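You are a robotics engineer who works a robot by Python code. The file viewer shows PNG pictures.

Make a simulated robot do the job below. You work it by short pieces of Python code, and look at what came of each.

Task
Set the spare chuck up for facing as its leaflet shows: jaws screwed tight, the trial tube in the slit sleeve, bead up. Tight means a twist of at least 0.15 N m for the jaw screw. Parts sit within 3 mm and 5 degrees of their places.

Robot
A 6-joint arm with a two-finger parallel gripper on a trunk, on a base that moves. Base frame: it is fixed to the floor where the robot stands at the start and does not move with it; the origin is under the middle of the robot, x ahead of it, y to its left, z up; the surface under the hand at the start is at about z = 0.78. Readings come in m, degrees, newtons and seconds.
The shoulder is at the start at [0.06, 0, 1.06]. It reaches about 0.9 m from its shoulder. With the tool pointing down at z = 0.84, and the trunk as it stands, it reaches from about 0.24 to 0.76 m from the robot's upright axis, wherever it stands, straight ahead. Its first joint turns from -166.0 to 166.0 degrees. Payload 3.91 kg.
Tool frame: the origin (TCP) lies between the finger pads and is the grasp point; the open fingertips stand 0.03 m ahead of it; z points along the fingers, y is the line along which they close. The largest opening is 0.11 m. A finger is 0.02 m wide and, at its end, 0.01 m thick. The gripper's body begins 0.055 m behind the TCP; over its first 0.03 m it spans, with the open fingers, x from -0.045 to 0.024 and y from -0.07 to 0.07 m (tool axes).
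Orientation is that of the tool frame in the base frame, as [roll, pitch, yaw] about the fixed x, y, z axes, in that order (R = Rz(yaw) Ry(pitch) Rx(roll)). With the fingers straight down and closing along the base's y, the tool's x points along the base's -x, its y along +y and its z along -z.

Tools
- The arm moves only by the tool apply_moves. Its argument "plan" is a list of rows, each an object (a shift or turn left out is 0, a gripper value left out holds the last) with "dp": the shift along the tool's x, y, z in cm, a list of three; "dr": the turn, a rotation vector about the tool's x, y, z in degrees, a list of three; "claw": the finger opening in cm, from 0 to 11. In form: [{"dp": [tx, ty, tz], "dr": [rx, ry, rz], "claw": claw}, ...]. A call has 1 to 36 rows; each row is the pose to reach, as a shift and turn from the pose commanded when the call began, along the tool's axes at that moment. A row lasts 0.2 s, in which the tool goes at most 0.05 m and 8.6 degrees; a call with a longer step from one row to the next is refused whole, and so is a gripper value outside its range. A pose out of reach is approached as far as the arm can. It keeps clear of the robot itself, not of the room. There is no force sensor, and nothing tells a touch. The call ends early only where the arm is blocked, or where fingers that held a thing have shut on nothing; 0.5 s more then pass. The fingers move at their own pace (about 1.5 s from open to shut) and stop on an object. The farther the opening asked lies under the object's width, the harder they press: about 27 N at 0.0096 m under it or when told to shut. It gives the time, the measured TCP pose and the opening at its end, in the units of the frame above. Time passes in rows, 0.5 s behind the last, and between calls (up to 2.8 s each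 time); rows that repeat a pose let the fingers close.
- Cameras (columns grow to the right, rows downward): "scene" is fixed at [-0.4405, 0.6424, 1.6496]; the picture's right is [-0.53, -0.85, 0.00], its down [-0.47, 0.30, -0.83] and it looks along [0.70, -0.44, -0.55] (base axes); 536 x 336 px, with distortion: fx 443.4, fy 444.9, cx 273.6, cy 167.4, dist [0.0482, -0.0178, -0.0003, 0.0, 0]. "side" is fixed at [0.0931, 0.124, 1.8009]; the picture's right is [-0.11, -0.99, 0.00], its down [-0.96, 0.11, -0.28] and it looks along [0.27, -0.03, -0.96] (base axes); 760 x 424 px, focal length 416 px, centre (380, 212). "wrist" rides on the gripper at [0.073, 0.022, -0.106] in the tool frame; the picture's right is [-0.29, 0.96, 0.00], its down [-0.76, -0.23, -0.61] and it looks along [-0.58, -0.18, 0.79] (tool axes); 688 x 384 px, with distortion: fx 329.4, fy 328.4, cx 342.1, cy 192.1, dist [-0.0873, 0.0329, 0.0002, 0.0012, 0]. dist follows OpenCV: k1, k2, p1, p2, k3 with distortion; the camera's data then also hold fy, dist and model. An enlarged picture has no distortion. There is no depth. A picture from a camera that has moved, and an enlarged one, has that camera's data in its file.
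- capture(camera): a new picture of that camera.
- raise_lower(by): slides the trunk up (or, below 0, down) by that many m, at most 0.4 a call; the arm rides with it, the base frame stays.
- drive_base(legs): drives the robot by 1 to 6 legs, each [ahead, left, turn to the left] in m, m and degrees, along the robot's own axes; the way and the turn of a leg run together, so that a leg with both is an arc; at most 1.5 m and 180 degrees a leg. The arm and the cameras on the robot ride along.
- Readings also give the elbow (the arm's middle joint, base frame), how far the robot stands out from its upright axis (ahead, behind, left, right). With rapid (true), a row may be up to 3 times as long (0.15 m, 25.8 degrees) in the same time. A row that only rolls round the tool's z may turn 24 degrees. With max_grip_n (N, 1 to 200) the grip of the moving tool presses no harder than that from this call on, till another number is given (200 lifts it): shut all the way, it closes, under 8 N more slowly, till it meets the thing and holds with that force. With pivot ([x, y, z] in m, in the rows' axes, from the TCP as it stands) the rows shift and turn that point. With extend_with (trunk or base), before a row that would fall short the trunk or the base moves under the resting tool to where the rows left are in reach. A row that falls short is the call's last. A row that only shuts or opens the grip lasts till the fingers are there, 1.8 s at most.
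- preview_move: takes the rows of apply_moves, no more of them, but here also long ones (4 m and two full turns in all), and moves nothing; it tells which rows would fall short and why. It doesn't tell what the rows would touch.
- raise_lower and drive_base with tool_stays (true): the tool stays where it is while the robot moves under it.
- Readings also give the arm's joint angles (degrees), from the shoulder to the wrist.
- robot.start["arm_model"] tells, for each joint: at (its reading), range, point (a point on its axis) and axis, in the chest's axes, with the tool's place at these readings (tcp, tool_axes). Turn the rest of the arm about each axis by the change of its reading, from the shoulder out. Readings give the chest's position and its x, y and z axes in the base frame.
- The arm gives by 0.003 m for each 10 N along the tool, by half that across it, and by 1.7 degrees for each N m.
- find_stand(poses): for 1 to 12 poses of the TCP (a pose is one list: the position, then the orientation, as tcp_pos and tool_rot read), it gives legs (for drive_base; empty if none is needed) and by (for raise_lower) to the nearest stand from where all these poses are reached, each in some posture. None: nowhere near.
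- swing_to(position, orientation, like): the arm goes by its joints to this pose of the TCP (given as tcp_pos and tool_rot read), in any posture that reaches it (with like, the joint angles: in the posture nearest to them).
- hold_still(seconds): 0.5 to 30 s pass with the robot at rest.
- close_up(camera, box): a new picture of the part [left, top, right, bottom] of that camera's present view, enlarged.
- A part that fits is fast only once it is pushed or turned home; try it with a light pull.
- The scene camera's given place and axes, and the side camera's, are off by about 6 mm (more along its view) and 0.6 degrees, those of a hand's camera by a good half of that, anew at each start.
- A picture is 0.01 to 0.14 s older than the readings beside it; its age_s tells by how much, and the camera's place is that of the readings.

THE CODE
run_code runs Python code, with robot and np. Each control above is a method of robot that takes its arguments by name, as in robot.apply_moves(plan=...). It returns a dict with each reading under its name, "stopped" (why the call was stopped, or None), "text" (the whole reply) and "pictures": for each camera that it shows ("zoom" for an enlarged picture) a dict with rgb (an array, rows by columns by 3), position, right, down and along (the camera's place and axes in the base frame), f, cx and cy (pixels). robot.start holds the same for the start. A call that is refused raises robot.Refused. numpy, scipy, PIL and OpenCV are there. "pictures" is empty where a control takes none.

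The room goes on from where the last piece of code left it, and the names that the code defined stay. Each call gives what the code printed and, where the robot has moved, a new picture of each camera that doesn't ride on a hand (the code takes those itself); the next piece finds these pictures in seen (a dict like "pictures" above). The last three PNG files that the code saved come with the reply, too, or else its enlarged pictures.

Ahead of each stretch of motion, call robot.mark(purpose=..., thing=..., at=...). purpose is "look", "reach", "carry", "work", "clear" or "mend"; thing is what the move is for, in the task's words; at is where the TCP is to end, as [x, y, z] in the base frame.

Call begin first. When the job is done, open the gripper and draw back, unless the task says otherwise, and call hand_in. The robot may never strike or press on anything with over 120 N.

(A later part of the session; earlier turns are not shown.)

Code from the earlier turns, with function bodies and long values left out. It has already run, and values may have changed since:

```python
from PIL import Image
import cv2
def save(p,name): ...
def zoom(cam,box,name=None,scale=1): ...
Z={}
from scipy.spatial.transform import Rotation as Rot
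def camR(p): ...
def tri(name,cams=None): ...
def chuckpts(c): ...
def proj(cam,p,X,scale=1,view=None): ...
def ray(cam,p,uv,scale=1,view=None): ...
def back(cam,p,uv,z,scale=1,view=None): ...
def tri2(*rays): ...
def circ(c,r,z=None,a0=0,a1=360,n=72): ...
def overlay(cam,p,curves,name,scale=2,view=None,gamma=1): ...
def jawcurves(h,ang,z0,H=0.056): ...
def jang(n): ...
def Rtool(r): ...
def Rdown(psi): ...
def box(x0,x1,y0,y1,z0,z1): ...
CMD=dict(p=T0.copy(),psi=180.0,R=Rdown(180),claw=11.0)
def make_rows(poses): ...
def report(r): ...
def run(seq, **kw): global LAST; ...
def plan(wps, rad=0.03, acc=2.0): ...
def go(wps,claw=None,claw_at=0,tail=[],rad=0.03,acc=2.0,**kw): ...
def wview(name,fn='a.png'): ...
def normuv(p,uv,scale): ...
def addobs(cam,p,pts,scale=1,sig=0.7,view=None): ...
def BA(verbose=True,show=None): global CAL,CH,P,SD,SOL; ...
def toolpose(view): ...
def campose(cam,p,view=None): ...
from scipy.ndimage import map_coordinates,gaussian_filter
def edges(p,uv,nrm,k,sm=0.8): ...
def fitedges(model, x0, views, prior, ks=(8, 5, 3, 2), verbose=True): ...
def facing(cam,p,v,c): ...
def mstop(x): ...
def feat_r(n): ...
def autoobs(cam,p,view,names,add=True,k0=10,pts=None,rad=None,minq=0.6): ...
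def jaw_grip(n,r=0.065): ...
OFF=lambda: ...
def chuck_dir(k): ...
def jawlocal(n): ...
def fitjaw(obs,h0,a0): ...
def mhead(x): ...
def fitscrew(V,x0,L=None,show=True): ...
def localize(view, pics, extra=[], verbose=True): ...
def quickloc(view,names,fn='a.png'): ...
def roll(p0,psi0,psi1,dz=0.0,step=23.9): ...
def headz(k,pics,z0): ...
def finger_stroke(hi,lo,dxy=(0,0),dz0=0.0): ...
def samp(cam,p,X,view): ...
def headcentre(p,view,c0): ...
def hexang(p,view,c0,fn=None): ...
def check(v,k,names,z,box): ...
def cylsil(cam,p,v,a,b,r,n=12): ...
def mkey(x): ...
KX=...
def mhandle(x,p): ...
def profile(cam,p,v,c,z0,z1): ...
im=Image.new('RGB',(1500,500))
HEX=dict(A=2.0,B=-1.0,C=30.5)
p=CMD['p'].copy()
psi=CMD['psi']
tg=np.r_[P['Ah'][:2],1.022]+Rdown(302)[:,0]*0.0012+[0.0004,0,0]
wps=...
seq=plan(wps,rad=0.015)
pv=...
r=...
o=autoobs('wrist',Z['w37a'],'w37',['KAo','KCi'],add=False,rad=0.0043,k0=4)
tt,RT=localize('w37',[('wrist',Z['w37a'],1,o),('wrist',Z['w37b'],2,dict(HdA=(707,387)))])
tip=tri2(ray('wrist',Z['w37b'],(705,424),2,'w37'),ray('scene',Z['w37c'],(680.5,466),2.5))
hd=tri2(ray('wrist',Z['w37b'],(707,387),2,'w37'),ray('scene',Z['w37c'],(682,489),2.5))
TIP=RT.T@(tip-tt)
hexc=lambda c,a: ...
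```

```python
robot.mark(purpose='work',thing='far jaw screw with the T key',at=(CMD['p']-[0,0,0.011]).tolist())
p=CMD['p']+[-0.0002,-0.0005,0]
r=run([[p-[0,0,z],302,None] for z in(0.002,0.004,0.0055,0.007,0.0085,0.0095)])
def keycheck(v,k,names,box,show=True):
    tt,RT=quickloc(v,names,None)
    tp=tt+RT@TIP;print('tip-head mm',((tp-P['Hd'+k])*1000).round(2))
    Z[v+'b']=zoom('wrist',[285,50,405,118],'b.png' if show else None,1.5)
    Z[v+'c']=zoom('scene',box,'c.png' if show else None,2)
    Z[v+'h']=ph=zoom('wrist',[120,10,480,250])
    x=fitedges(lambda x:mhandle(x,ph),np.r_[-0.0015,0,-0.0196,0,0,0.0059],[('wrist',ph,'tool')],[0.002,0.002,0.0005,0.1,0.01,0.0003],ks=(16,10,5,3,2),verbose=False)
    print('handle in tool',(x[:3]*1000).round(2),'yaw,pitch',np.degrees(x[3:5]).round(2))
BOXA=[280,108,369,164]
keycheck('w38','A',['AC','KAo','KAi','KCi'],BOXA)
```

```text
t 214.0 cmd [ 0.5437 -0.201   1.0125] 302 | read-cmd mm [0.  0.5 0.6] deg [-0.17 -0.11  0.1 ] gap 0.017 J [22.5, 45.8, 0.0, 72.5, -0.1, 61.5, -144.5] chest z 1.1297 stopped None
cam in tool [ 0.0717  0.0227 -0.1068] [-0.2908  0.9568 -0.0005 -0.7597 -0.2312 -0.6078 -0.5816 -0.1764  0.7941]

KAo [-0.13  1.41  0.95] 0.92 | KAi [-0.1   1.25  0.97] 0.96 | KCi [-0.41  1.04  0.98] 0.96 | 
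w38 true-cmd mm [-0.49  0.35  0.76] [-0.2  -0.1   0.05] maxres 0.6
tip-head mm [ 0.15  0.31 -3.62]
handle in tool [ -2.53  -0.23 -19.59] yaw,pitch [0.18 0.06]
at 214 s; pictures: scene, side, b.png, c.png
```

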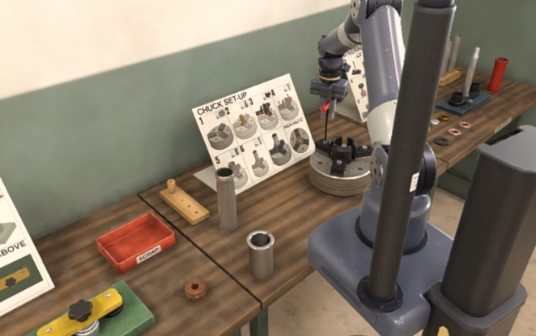

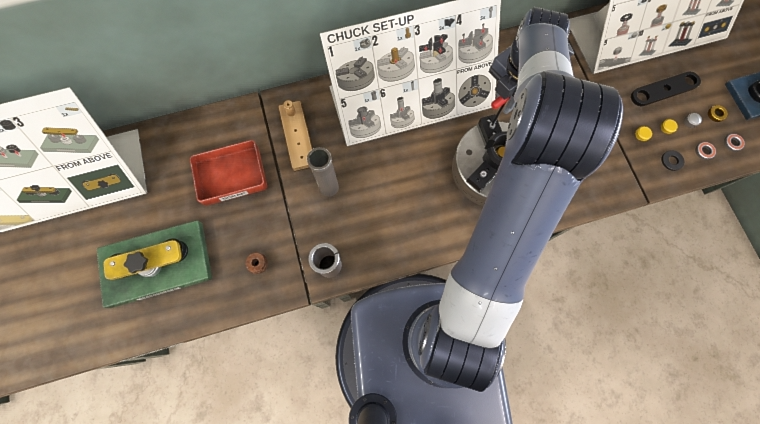

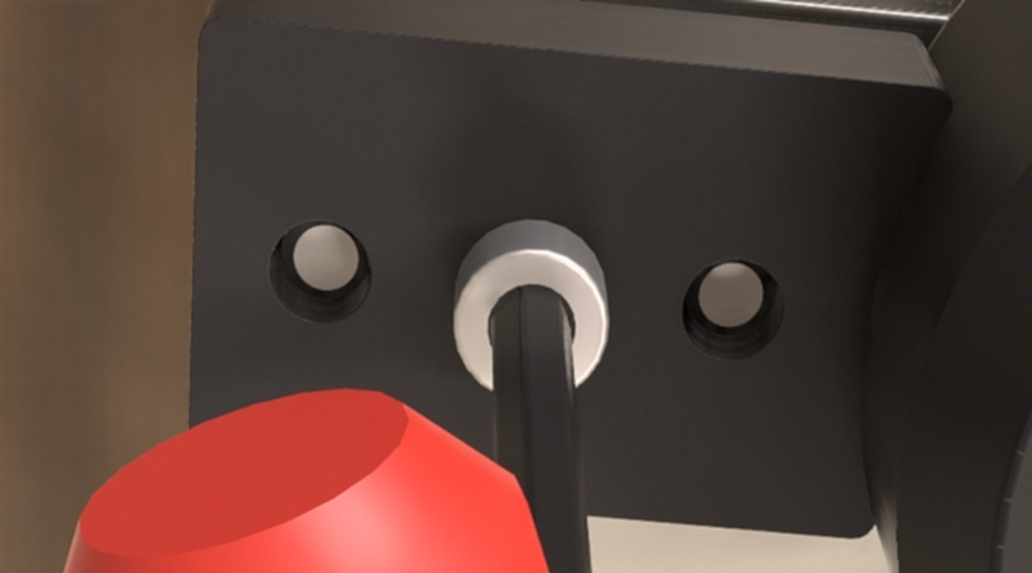

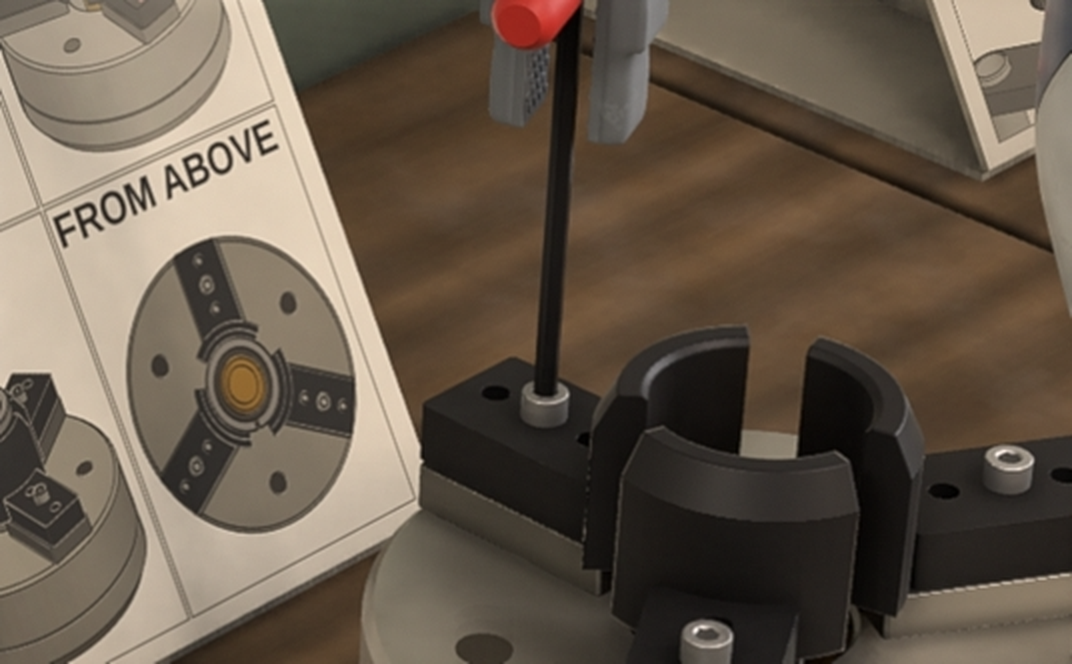

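```python
def yawerr(r): return np.degrees(Rot.from_matrix(Rtool(r)@CMD['R'].T).as_rotvec())[2]
def keyseq(dpsi,step,dz0=0.0):
    psi0=CMD['psi'];ct=CMD['p']+Rdown(psi0)@TIP+[0,0,dz0]
    seq=([[ct,psi0,None]] if dz0 else [])+roll(ct,psi0,psi0+dpsi,0.00125*dpsi/360,step)
    return [[s[0]-Rdown(s[1])@TIP,s[1],None] for s in seq]
r=run(keyseq(-110,18,-0.0015))
while r['finger_gap']<0.0176 and yawerr(r)<0.45 and not r['stopped'] and CMD['psi']>15:
    r=run(keyseq(-20,10))
keycheck('w39','A',['AC','AB','KAo','KAi'],BOXA)
save(cv2.resize(Z['w39a']['rgb'],None,fx=1.5,fy=1.5),'a.png')
```

```text
t 216.1 cmd [ 0.5413 -0.1988  1.0106] 192.0 | read-cmd mm [0.1 0.7 2.6] deg [-0.18 -0.14 -0.2 ] gap 0.017 J [22.3, 45.5, 0.0, 73.2, -0.2, 60.9, -34.1] chest z 1.1298 stopped None
t 216.9 cmd [ 0.5415 -0.1982  1.0105] 172.0 | read-cmd mm [-0.1  0.2  2.6] deg [ 0.07 -0.21 -0.1 ] gap 0.017 J [22.4, 45.5, 0.0, 73.2, 0.2, 61.1, -14.4] chest z 1.1297 stopped None
t 217.7 cmd [ 0.5419 -0.1977  1.0105] 152.0 | read-cmd mm [ 0.6 -0.1  2.5] deg [ 0.08 -0.27  0.9 ] gap 0.0169 J [22.4, 45.5, 0.0, 73.3, 0.2, 61.0, 4.7] chest z 1.1289 stopped None
cam in tool [ 0.073   0.0214 -0.1049] [-0.2918  0.9565 -0.0004 -0.76   -0.2321 -0.6071 -0.5808 -0.1769  0.7946]
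AC [0.57 1.85 0.98] 1.0 | 
KAo [0.44 2.46 0.97] 0.94 | KAi [1.13 2.06 0.97] 0.94 | 
w39 true-cmd mm [-0.54 -0.01  1.52] [ 0.13 -0.22  0.86] maxres 0.9
tip-head mm [ 0.37  0.67 -4.87]
handle in tool [ -2.42  -0.4  -19.66] yaw,pitch [ 0.01 -0.24]
at 218 s; pictures: scene, side, b.png, c.png, a.png
```

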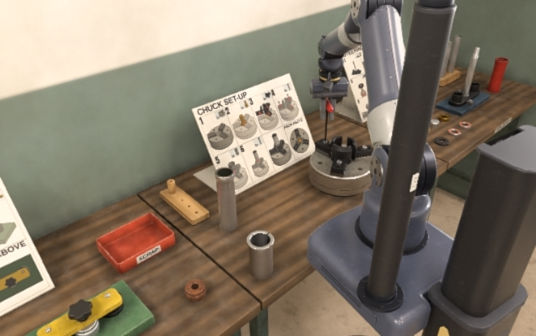

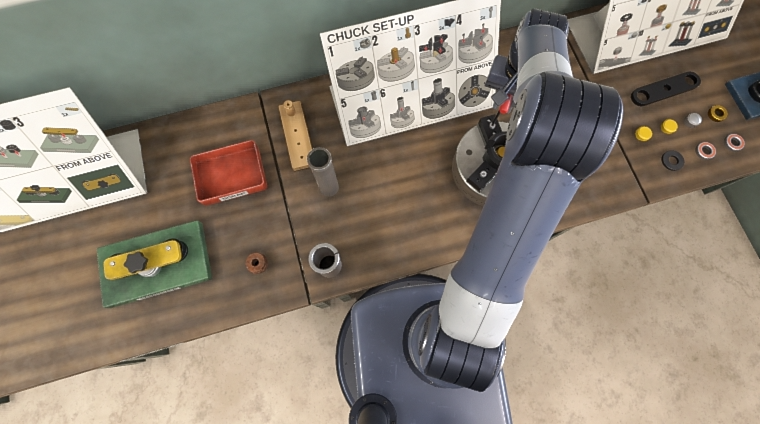

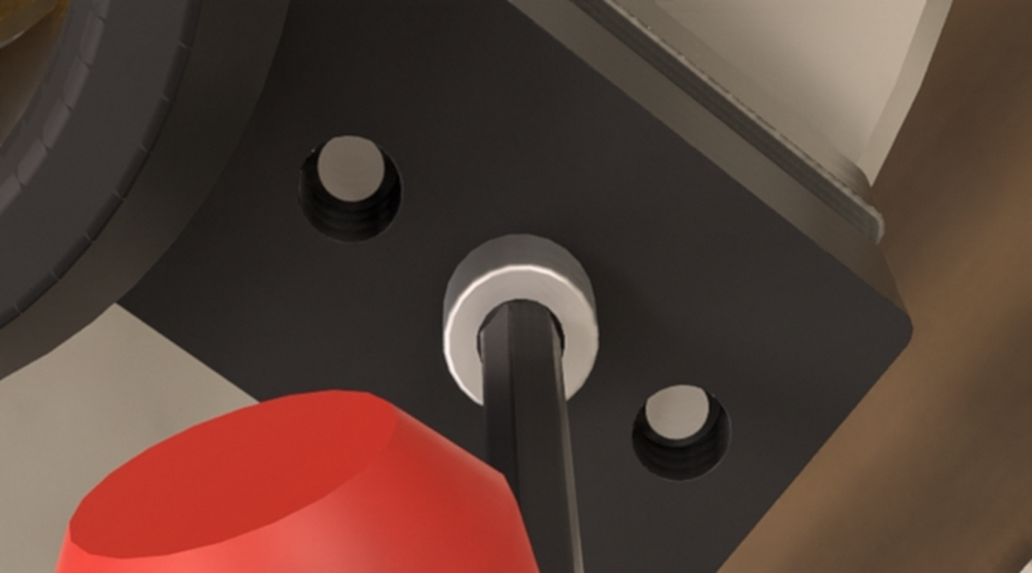

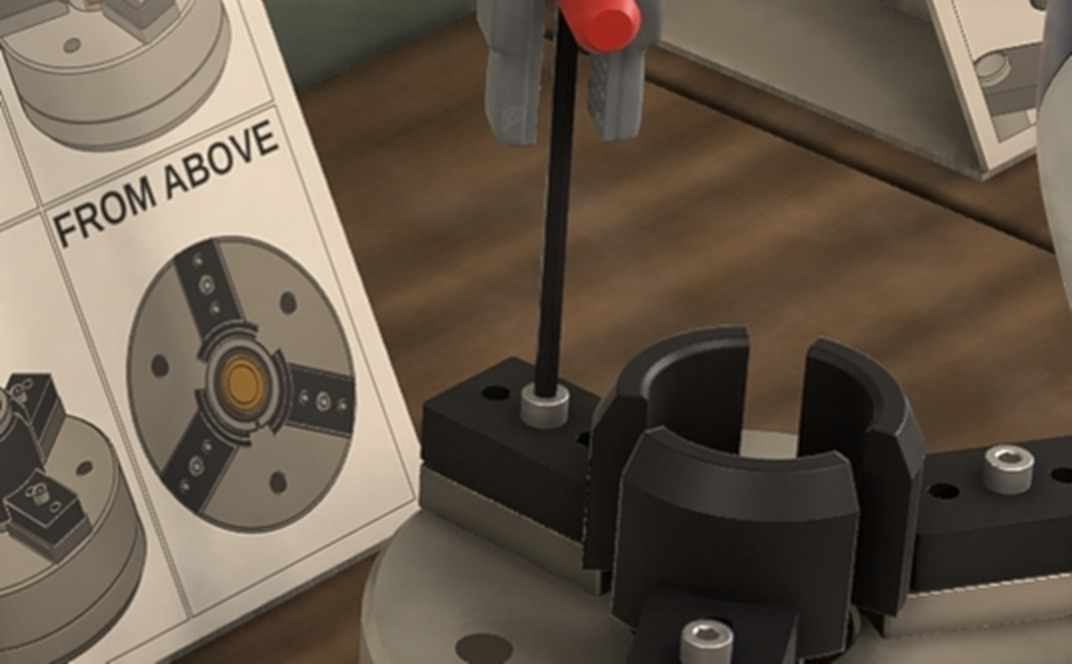

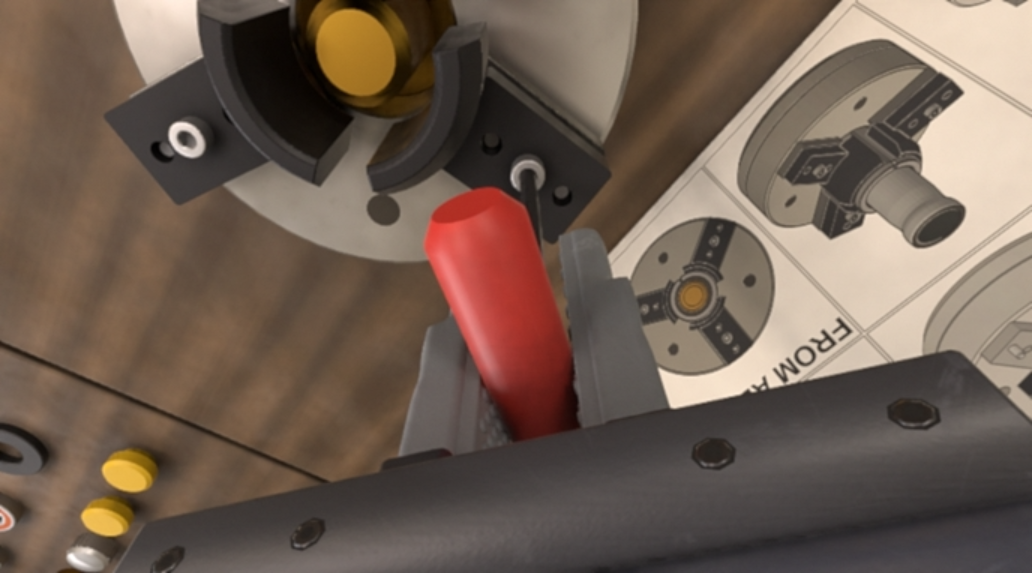

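```python
r=run(keyseq(-2,10))
keycheck('w40','A',['AC','AB','KAo','KAi'],BOXA)
```

```text
t 218.1 cmd [ 0.542  -0.1976  1.0105] 150.0 | read-cmd mm [ 0.3 -0.3  2.5] deg [ 0.2  -0.46  0.8 ] gap 0.0169 J [22.5, 45.4, 0.0, 73.4, 0.4, 60.9, 6.5] chest z 1.1288 stopped None
cam in tool [ 0.0735  0.0223 -0.1058] [-0.2883  0.9575  0.0017 -0.7612 -0.2282 -0.6071 -0.5809 -0.1763  0.7946]
AC [0.85 1.39 0.98] 0.96 | 
KAo [1.14 2.14 0.97] 0.94 | KAi [1.61 1.51 0.98] 0.92 | 
w40 true-cmd mm [-0.82  0.06  2.07] [ 0.18 -0.37  0.86] maxres 1.1
tip-head mm [ 0.38  0.85 -4.33]
handle in tool [ -2.42  -0.39 -19.66] yaw,pitch [-0.01 -0.24]
at 218 s; pictures: scene, side, b.png, c.png
```

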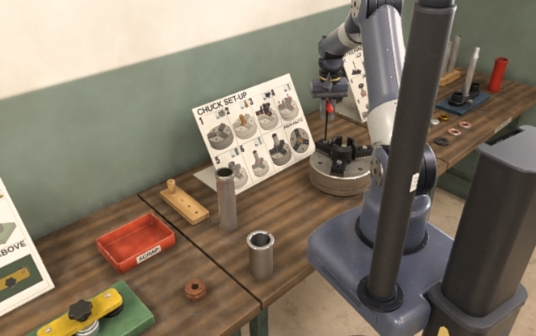

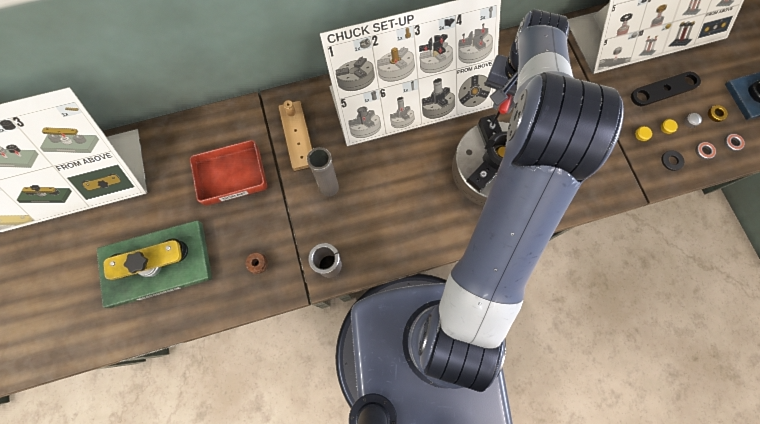

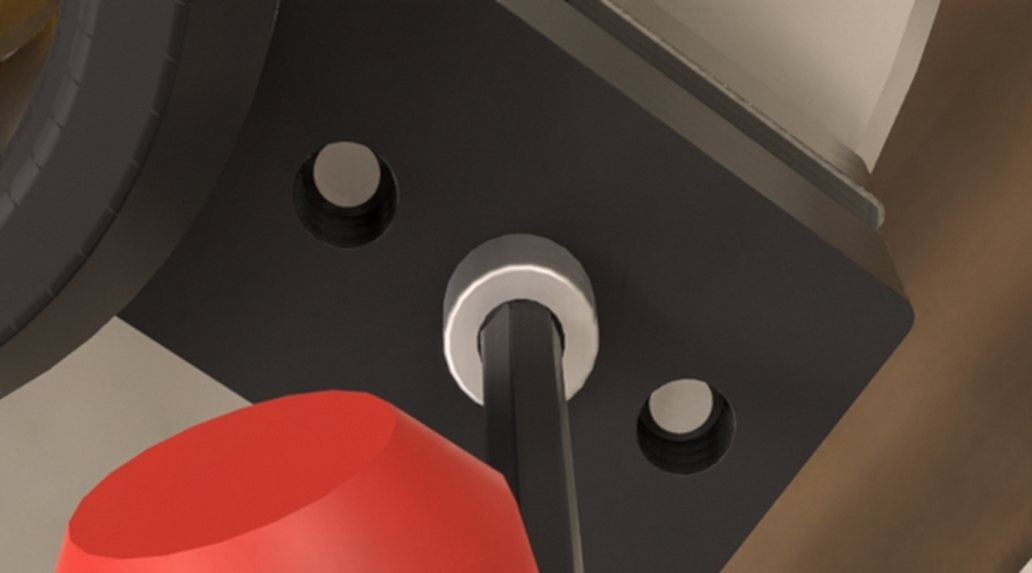

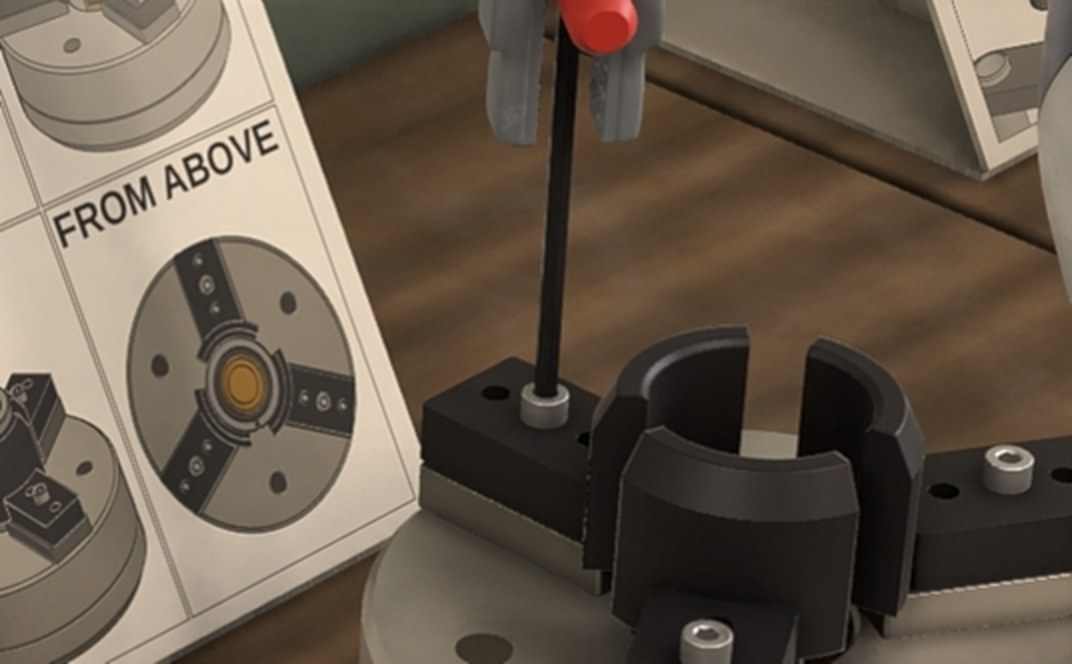

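```python
r=run(keyseq(-8,4))
keycheck('w41','A',['AC','AB','KAo','KAi'],BOXA)
```

```text
t 218.7 cmd [ 0.5422 -0.1975  1.0104] 142.0 | read-cmd mm [ 0.3 -0.3  2.6] deg [-0.04 -0.22  1.  ] gap 0.0169 J [22.3, 45.5, 0.0, 73.3, 0.1, 60.9, 14.6] chest z 1.1288 stopped None
cam in tool [ 0.0741  0.0214 -0.1052] [-0.2903  0.9569  0.0002 -0.7587 -0.2301 -0.6094 -0.5831 -0.1771  0.7928]
AC [0.05 0.96 0.98] 1.0 | 
KAo [0.66 1.87 0.96] 0.94 | KAi [0.85 0.93 0.99] 0.94 | 
w41 true-cmd mm [-0.84 -0.05  1.84] [-0.09 -0.24  1.02] maxres 1.4
tip-head mm [ 0.13  0.18 -4.59]
handle in tool [ -2.41  -0.41 -19.57] yaw,pitch [-0.48 -0.26]
at 219 s; pictures: scene, side, b.png, c.png
```

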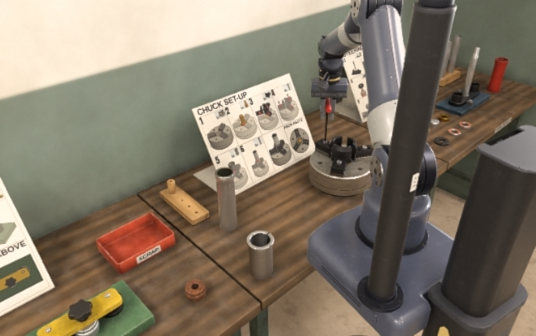

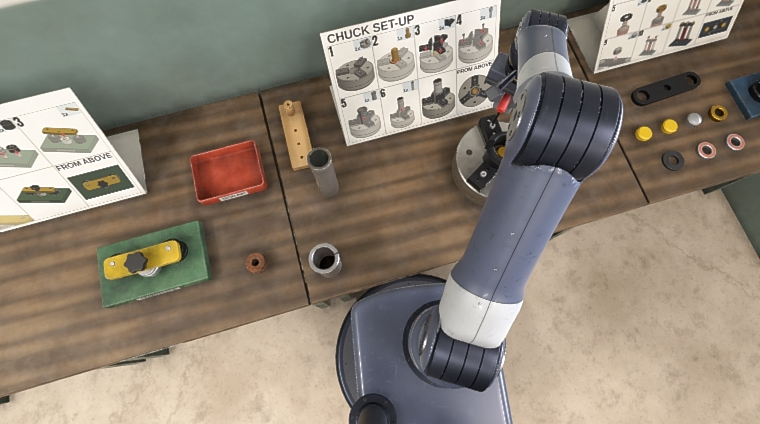

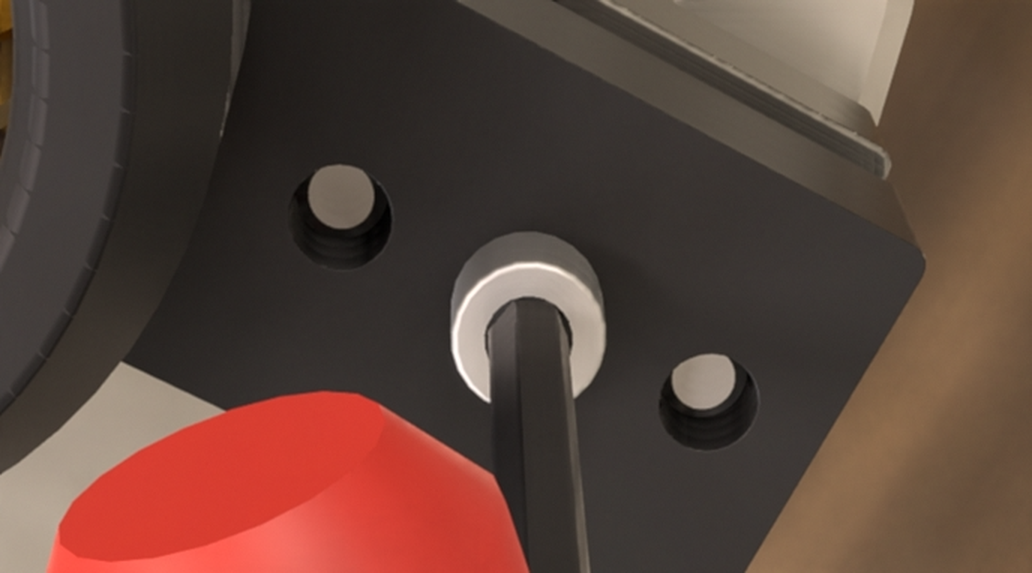

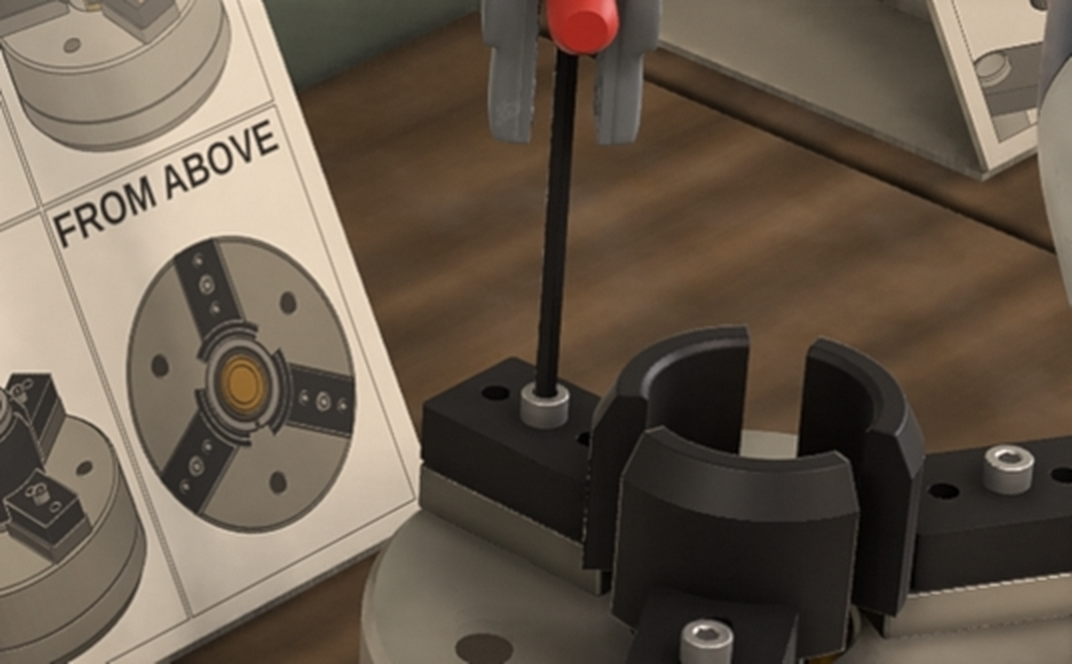

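```python
def rect(cam,p,v,c,n=450,half=0.008,gamma=0.7):
    u=np.linspace(-half,half,n);X=np.stack(np.broadcast_arrays(c[0]+u[None,:],c[1]-u[:,None],c[2]),-1)
    uv=proj(cam,p,X.reshape(-1,3),1,v).reshape(n,n,2).astype(np.float32);t=cv2.remap(p['rgb'],uv[...,0],uv[...,1],cv2.INTER_CUBIC)
    return (255*(t/255.)**gamma).astype(np.uint8)
save(np.hstack([rect('wrist',Z[v+'b'],v,np.r_[P['Ah'][:2],0.897],380) for v in['w38','w39','w40','w41']]),'a.png')
for v in ['w37','w39','w41']:
    print(v);headz('A',[('scene',Z[v+'c'],None)],0.897)
```

```text
w37
head A offset [-0.12 -0.09] gap under head mm 0.73
w39
head A offset [-0.07 -0.04] gap under head mm 0.38
w41
head A offset [-0.06 -0.04] gap under head mm 0.35
at 219 s; pictures: a.png
```

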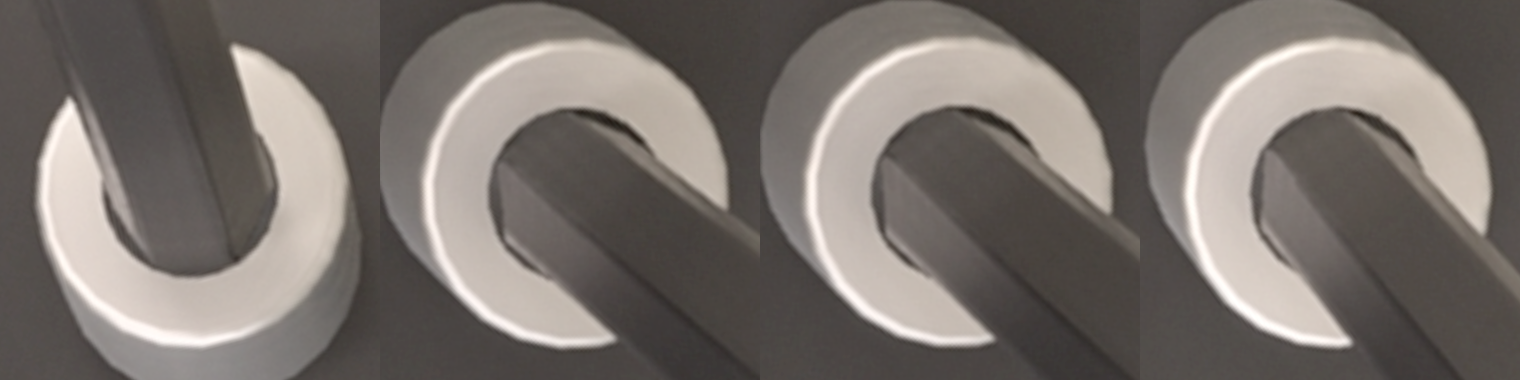

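```python
def key_over(k,psi,h=0.005): return P['Hd'+k]+[0.0004,-0.0003,h-0.0007]-Rdown(psi)@TIP
def key_move(k0,k1,psi):
    p=CMD['p'].copy();p0=CMD['psi'];tg=key_over(k1,psi)
    d=chuck_dir(k0)[0]+chuck_dir(k1)[0];d/=np.linalg.norm(d);mid=np.r_[CH[:2],tg[2]+0.015]+d*0.08
    robot.mark(purpose='carry',thing='T key to the next jaw screw',at=tg.tolist())
    return go([(p+[0,0,0.002],p0+2,0.002),(p+[0,0,0.02],p0+3,0.008),(mid,(p0+psi)/2,0.03),(tg+[0,0,0.01],psi,0.03),(tg,psi,0.005)],rad=0.01,acc=1)
r=key_move('A','C',270.5)
BOXC=[320,112,409,168]
keycheck('w42','C',['AC','BC','KCo','KCi','KAo','KBo'],BOXC)
Z['s_A2']=zoom('side',[440,116,567,187])
save(np.hstack([rect('side',Z[n],None,np.r_[P['Ah'][:2],0.897],500,gamma=1) for n in['s_ABC','s_A2']]+[rect('wrist',Z['w42a'],'w42',np.r_[P['Ah'][:2],0.897],500)]),'a.png')
```

```text
t 223.2 cmd [ 0.4434 -0.2855  1.0212] 270.5 | read-cmd mm [-0.6  1.7  1.1] deg [-0.   0.1 -0.1] gap 0.0171 J [36.6, 39.3, 0.0, 82.6, 0.1, 58.2, -127.1] chest z 1.1288 stopped None
cam in tool [ 0.0728  0.0225 -0.1044] [-0.2892  0.9573 -0.0016 -0.7584 -0.2301 -0.6099 -0.5842 -0.1751  0.7925]
AC [0.87 1.   0.99] 1.0 | BC [0.64 1.02 0.99] 1.0 | 
KCo [1.46 1.14 0.96] 0.85 | KCi [ 6.07 -0.57  1.  ] 0.83 | KAo [0.79 0.71 0.91] 0.79 | KBo [-8.35 -3.87  2.27] 0.29 | 
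w42 true-cmd mm [-0.26  1.39  0.14] [ 0.06  0.1  -0.07] maxres 9.7
tip-head mm [-0.07  1.23  4.44]
handle in tool [ -2.28   0.02 -19.74] yaw,pitch [-0.33 -0.25]
at 223 s; pictures: scene, side, b.png, c.png, a.png
```

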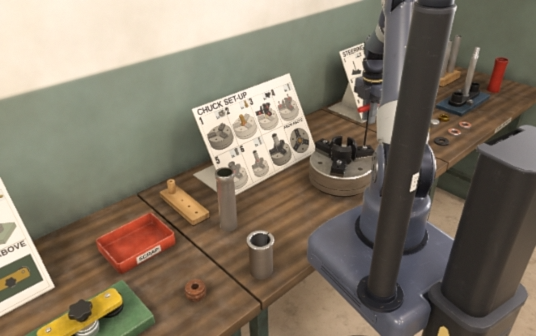

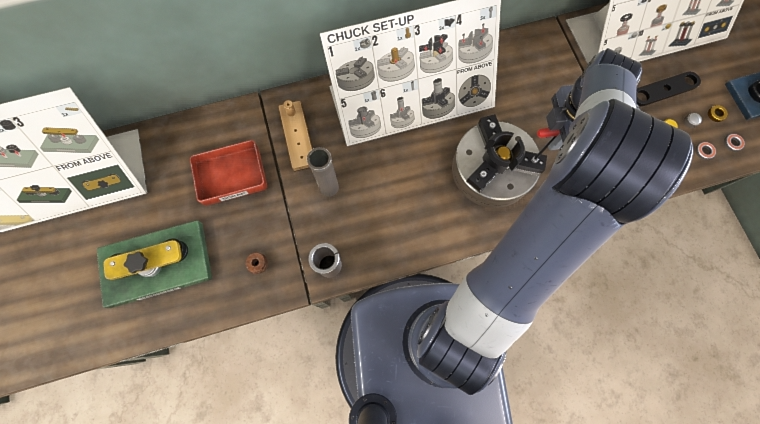

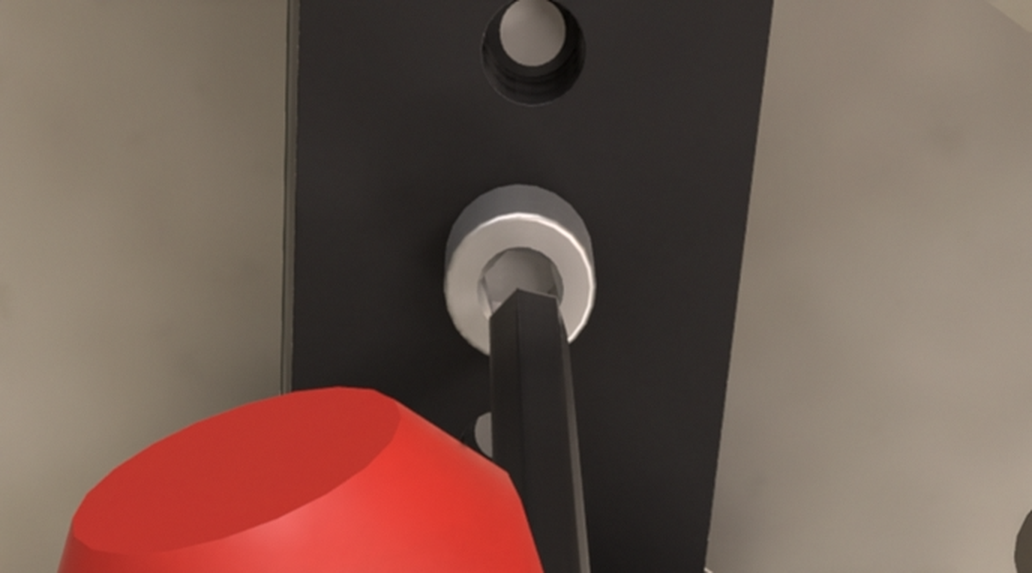

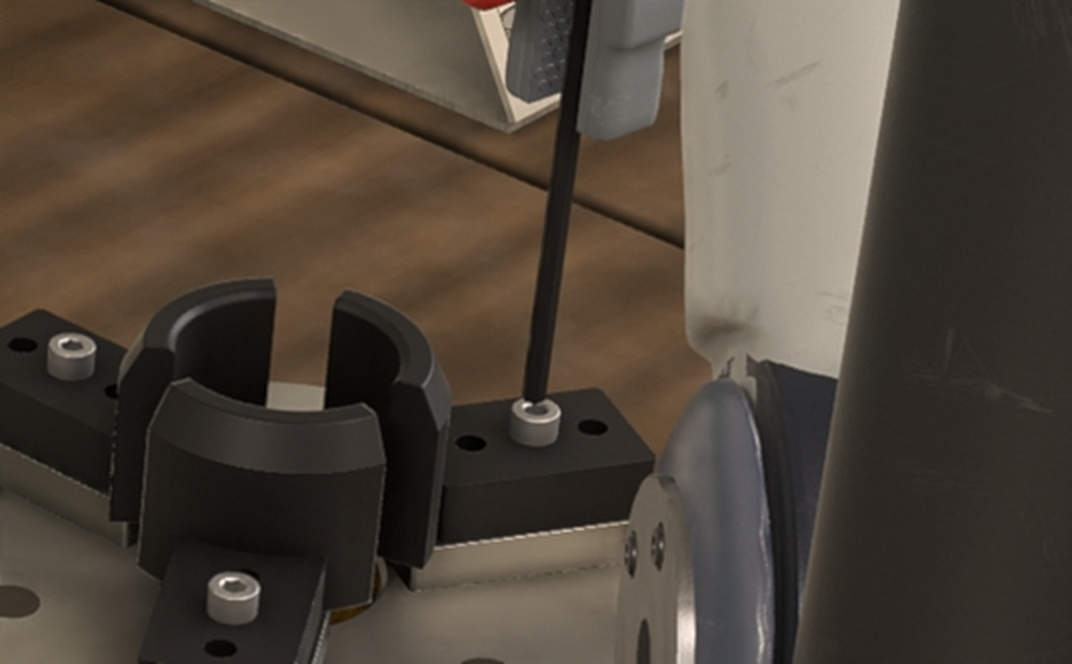

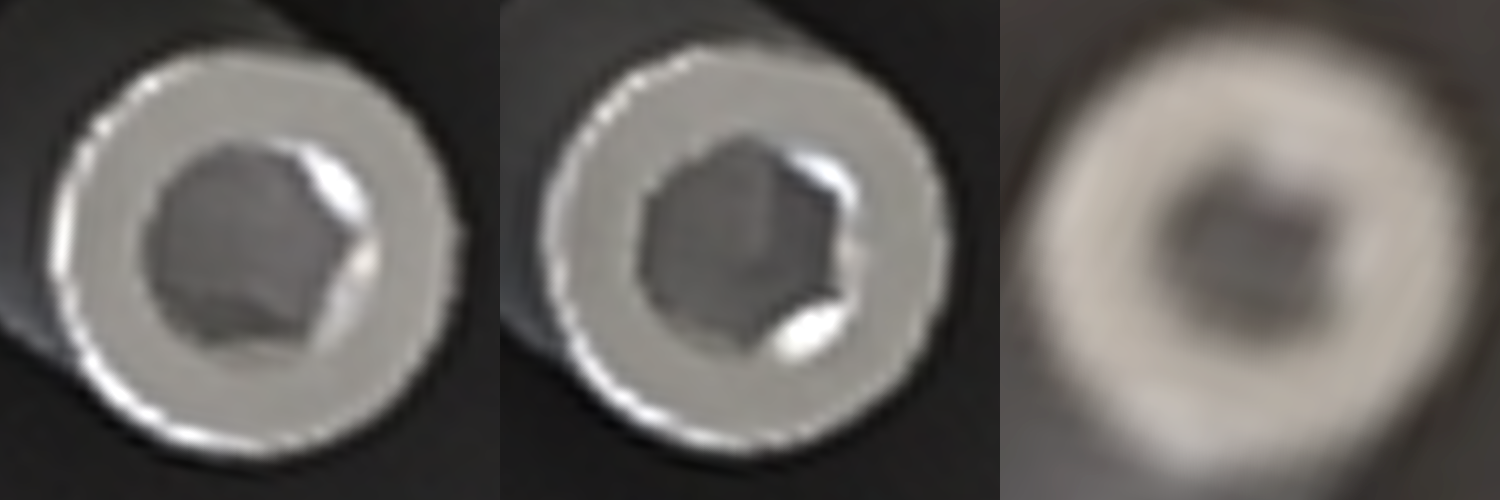

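```python
def tipmeasure(v,k,tip_uv,head_uv,names):
    global TIP
    o=autoobs('wrist',Z[v+'a'],v,names,add=False,k0=4,minq=0.8)
    tt,RT=localize(v,[('wrist',Z[v+'a'],1,o),('wrist',Z[v+'b'],1.5,{'Hd'+k:head_uv})])
    c,d=ray('wrist',Z[v+'b'],tip_uv,1.5,'tool');TIP=c+d*(0.1193-c[2])/d[2]
    e=tt+RT@TIP-P['Hd'+k];ec=CMD['p']+CMD['R']@TIP-P['Hd'+k];print('TIP',TIP*1000,'tip-head',e*1000,'cmd tip-head',ec*1000);return e,ec
e,ec=tipmeasure('w42','C',(528,326),(520,287),['AC','BC'])
print((tri2(ray('wrist',Z['w42b'],(528,326),1.5,'w42'),ray('scene',Z['w42c'],(534,396),2))-P['HdC'])*1000)
```

```text
AC [-0.35  0.4   0.99] 1.0 | BC [-0.41  0.34  0.99] 1.0 | 
w42 true-cmd mm [-0.49  1.5   0.12] [ 0.06  0.1  -0.08] maxres 0.8
TIP [ -2.452   -0.8497 119.3   ] tip-head [-0.1116  1.9426  4.4971] cmd tip-head [0.5823 0.3204 4.3781]
[-0.284   1.7628  4.6567]
at 223 s; pictures: none, as the robot has not moved
```

```python
robot.mark(purpose='work',thing='right-hand jaw screw with the T key',at=(CMD['p']+[0,-0.001,-0.01]).tolist())
p=CMD['p']+[0.0001,-0.0011,0];psi=CMD['psi']
r=run([[p-[0,0,z],psi,None] for z in(0.001,0.0025,0.0036)])
keycheck('w43','C',['AC','BC','KCo'],BOXC)
```

```text
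t 224.1 cmd [ 0.4435 -0.2866  1.0176] 270.5 | read-cmd mm [-0.1  1.2  0.9] deg [-0.   0.1 -0.2] gap 0.0171 J [36.7, 39.7, 0.0, 82.6, 0.1, 57.9, -127.2] chest z 1.1288 stopped None
cam in tool [ 0.0741  0.0223 -0.1056] [-0.2895  0.9572 -0.0003 -0.7594 -0.2299 -0.6087 -0.5827 -0.1761  0.7934]
AC [-0.35 -0.46  0.99] 1.0 | BC [-0.39 -0.38  0.99] 1.0 | 
KCo [-0.32 -0.57  0.97] 0.9 | 
w43 true-cmd mm [-0.38  1.03  0.85] [ 0.08  0.1  -0.18] maxres 0.2
tip-head mm [0.1  0.41 1.63]
handle in tool [ -2.28   0.06 -19.76] yaw,pitch [-0.37 -0.25]
at 224 s; pictures: scene, side, b.png, c.png
```

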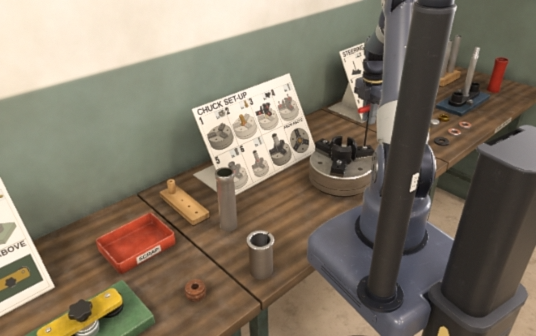

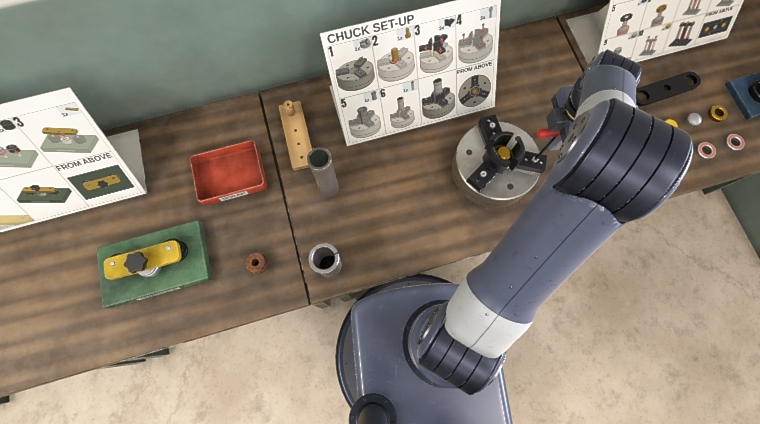

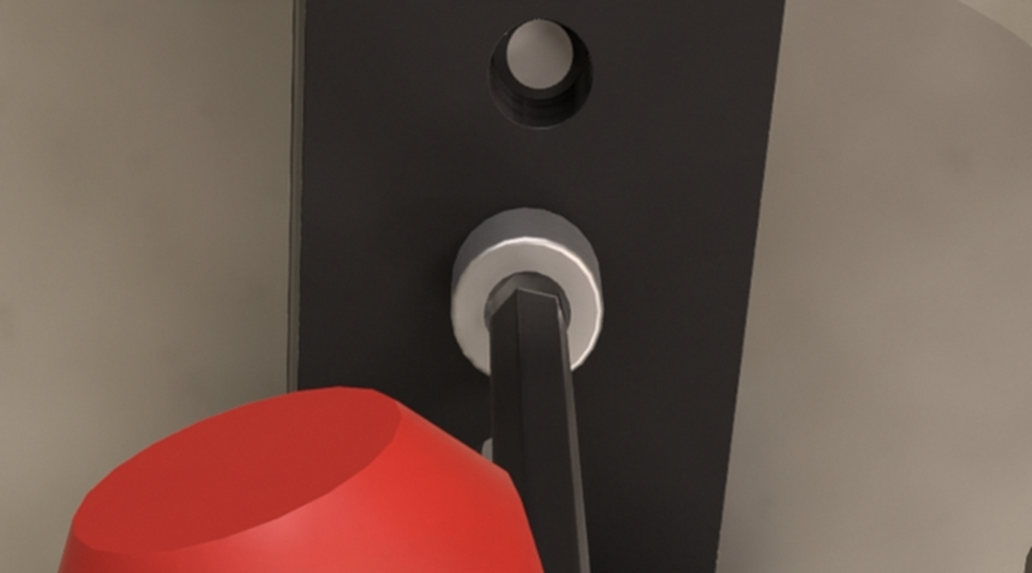

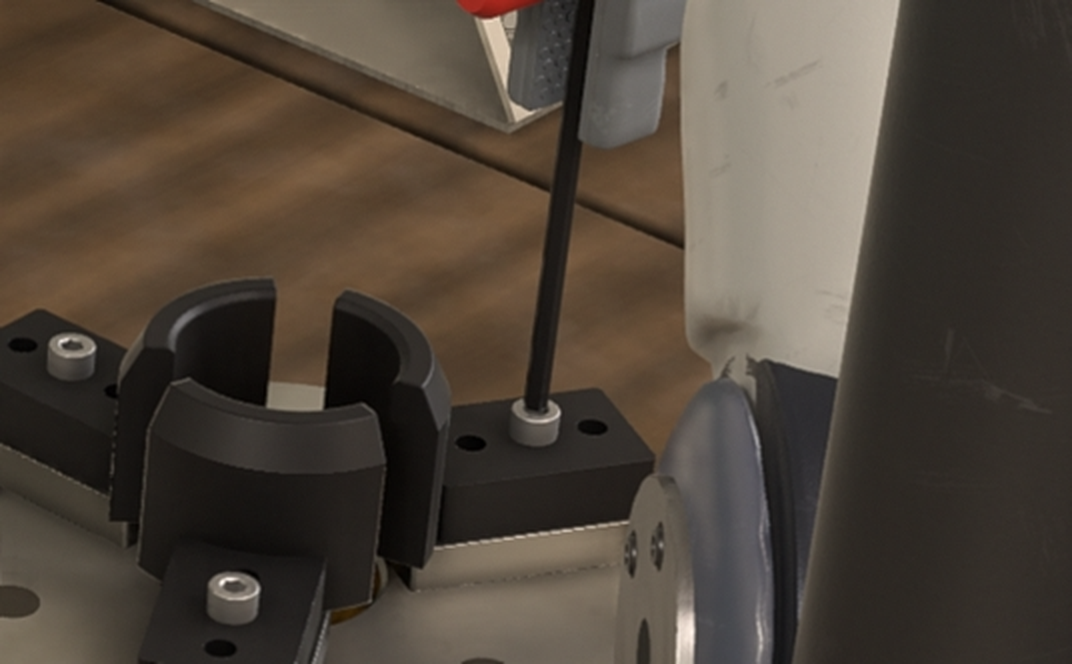

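```python
def enter_and_tighten(k,v,names,box,dxy,depth):
    p=CMD['p']+[dxy[0],dxy[1],0];psi=CMD['psi']
    r=run([[p-[0,0,z],psi,None] for z in np.linspace(0,depth,5)[1:]])
    keycheck(v,k,names,box);tt,RT=toolpose(v)
    if (tt+RT@TIP-P['Hd'+k])[2]>-0.003: print('NOT IN');return
    r=run(keyseq(-126,18,-0.0005))
    while r['finger_gap']<0.0176 and yawerr(r)<0.75 and not r['stopped'] and psi-CMD['psi']<260:
        r=run(keyseq(-16,8))
    keycheck(v+'t',k,names,box);print('turned',psi-CMD['psi'])
enter_and_tighten('C','w44',['AC','BC','KCo'],BOXC,(-0.0001,-0.0002),0.0066)
```

```text
t 225.1 cmd [ 0.4434 -0.2868  1.011 ] 270.5 | read-cmd mm [0.3 0.6 1.5] deg [-0.1  0.1 -0.2] gap 0.0171 J [36.7, 40.2, 0.0, 82.8, 0.0, 57.0, -127.1] chest z 1.1289 stopped None
cam in tool [ 0.0734  0.0222 -0.1055] [-0.2875  0.9578 -0.0003 -0.7579 -0.2277 -0.6114 -0.5856 -0.1755  0.7913]
AC [-0.65 -0.42  0.98] 1.0 | BC [-0.83 -0.43  0.99] 1.0 | 
KCo [-0.56 -0.93  0.97] 0.9 | 
w44 true-cmd mm [-0.08  0.99  1.51] [ 0.07  0.09 -0.11] maxres 0.6
tip-head mm [ 0.33  0.14 -4.31]
handle in tool [ -2.26   0.08 -19.8 ] yaw,pitch [-0.35 -0.27]
t 227.3 cmd [ 0.4428 -0.2823  1.01  ] 144.5 | read-cmd mm [ 0.6 -0.4  2.1] deg [ 0.14  0.02 -0.1 ] gap 0.0171 J [36.5, 40.0, 0.0, 83.3, 0.1, 56.8, -1.0] chest z 1.1288 stopped None
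t 228.1 cmd [ 0.4434 -0.2819  1.01  ] 128.5 | read-cmd mm [0.3 1.  1.6] deg [0.09 0.2  0.3 ] gap 0.0171 J [36.5, 40.1, 0.0, 83.2, 0.1, 56.9, 14.8] chest z 1.1288 stopped None
t 228.9 cmd [ 0.4441 -0.2818  1.0099] 112.5 | read-cmd mm [-0.   1.4  1.6] deg [0.05 0.13 1.  ] gap 0.017 J [36.3, 40.1, 0.0, 83.3, 0.0, 56.8, 30.3] chest z 1.1288 stopped None
cam in tool [ 0.0722  0.0208 -0.1056] [-0.2922  0.9564 -0.0016 -0.7591 -0.2329 -0.6079 -0.5817 -0.1764  0.794 ]
AC [ 0.63 -0.04  0.99] 1.0 | 
KCo [ 6.82 -6.64  0.93] 0.79 | 
w44t true-cmd mm [-1.31  0.25  2.21] [0.03 0.11 0.97] maxres 10.9
tip-head mm [-0.93 -0.67 -4.67]
handle in tool [ -2.4   -0.38 -19.46] yaw,pitch [-0.15 -0.32]
turned 158.0
at 229 s; pictures: scene, side, b.png, c.png
```

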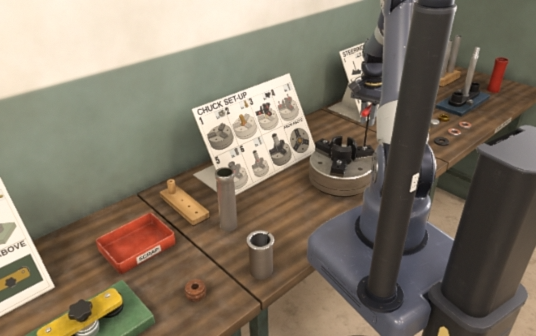

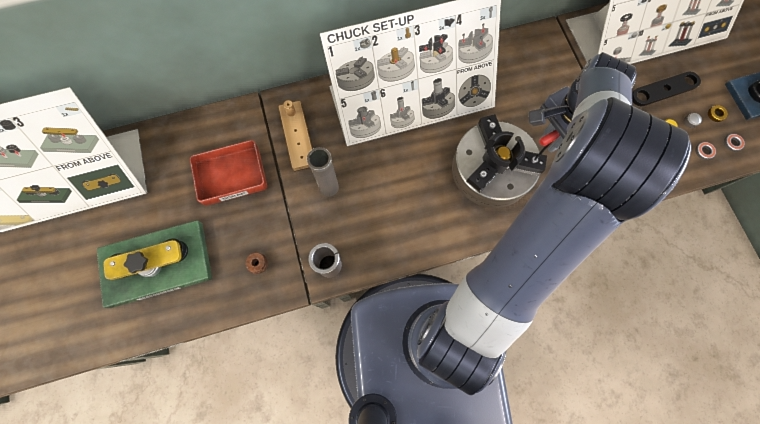

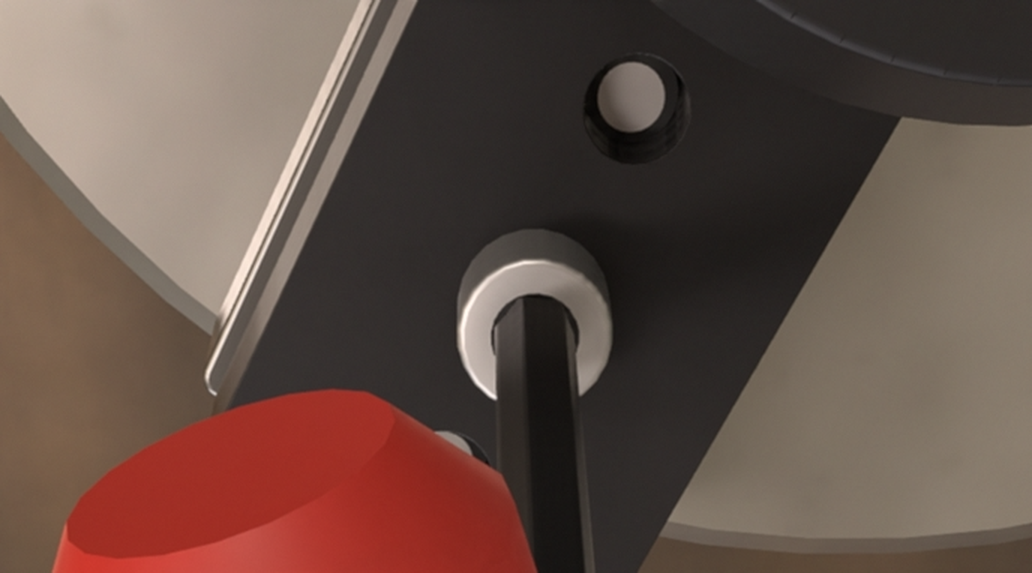

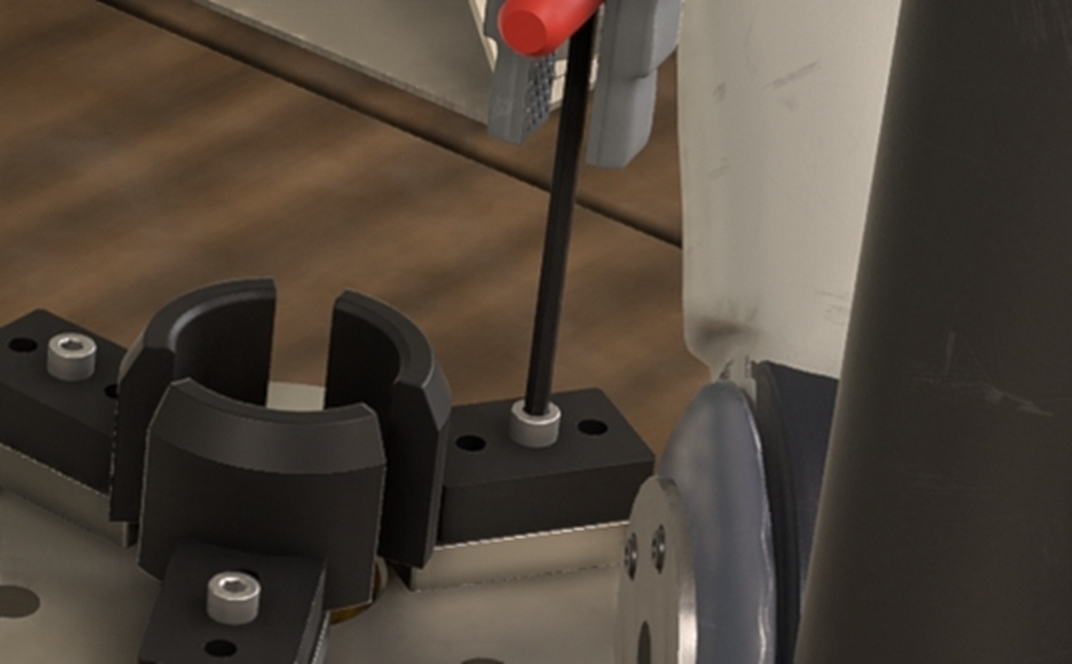

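```python
r=key_move('C','B',239)
BOXB=[295,122,384,178]
keycheck('w45','B',['AB','BC','KBo','KBi'],BOXB)
```

```text
t 233.3 cmd [ 0.419  -0.1576  1.0211] 239.0 | read-cmd mm [-2.1 -0.2 -1.6] deg [ 0.14  0.03 -0.2 ] gap 0.0169 J [23.9, 28.9, 0.0, 100.6, 0.3, 50.5, -82.9] chest z 1.1288 stopped None
cam in tool [ 0.0718  0.0227 -0.1058] [-0.2903  0.9569 -0.0005 -0.7584 -0.2303 -0.6098 -0.5836 -0.1766  0.7926]
AB [-0.22  0.77  1.03] 0.54 | 
KBo [-0.11 -0.69  0.99] 0.92 | KBi [ 0.62 -0.42  0.95] 0.88 | 
w45 true-cmd mm [-1.77  0.56 -1.47] [ 0.2  -0.04 -0.22] maxres 0.8
tip-head mm [-1.28  0.67  2.84]
handle in tool [ -0.4   -0.56 -19.67] yaw,pitch [0.54 0.11]
at 233 s; pictures: scene, side, b.png, c.png
```

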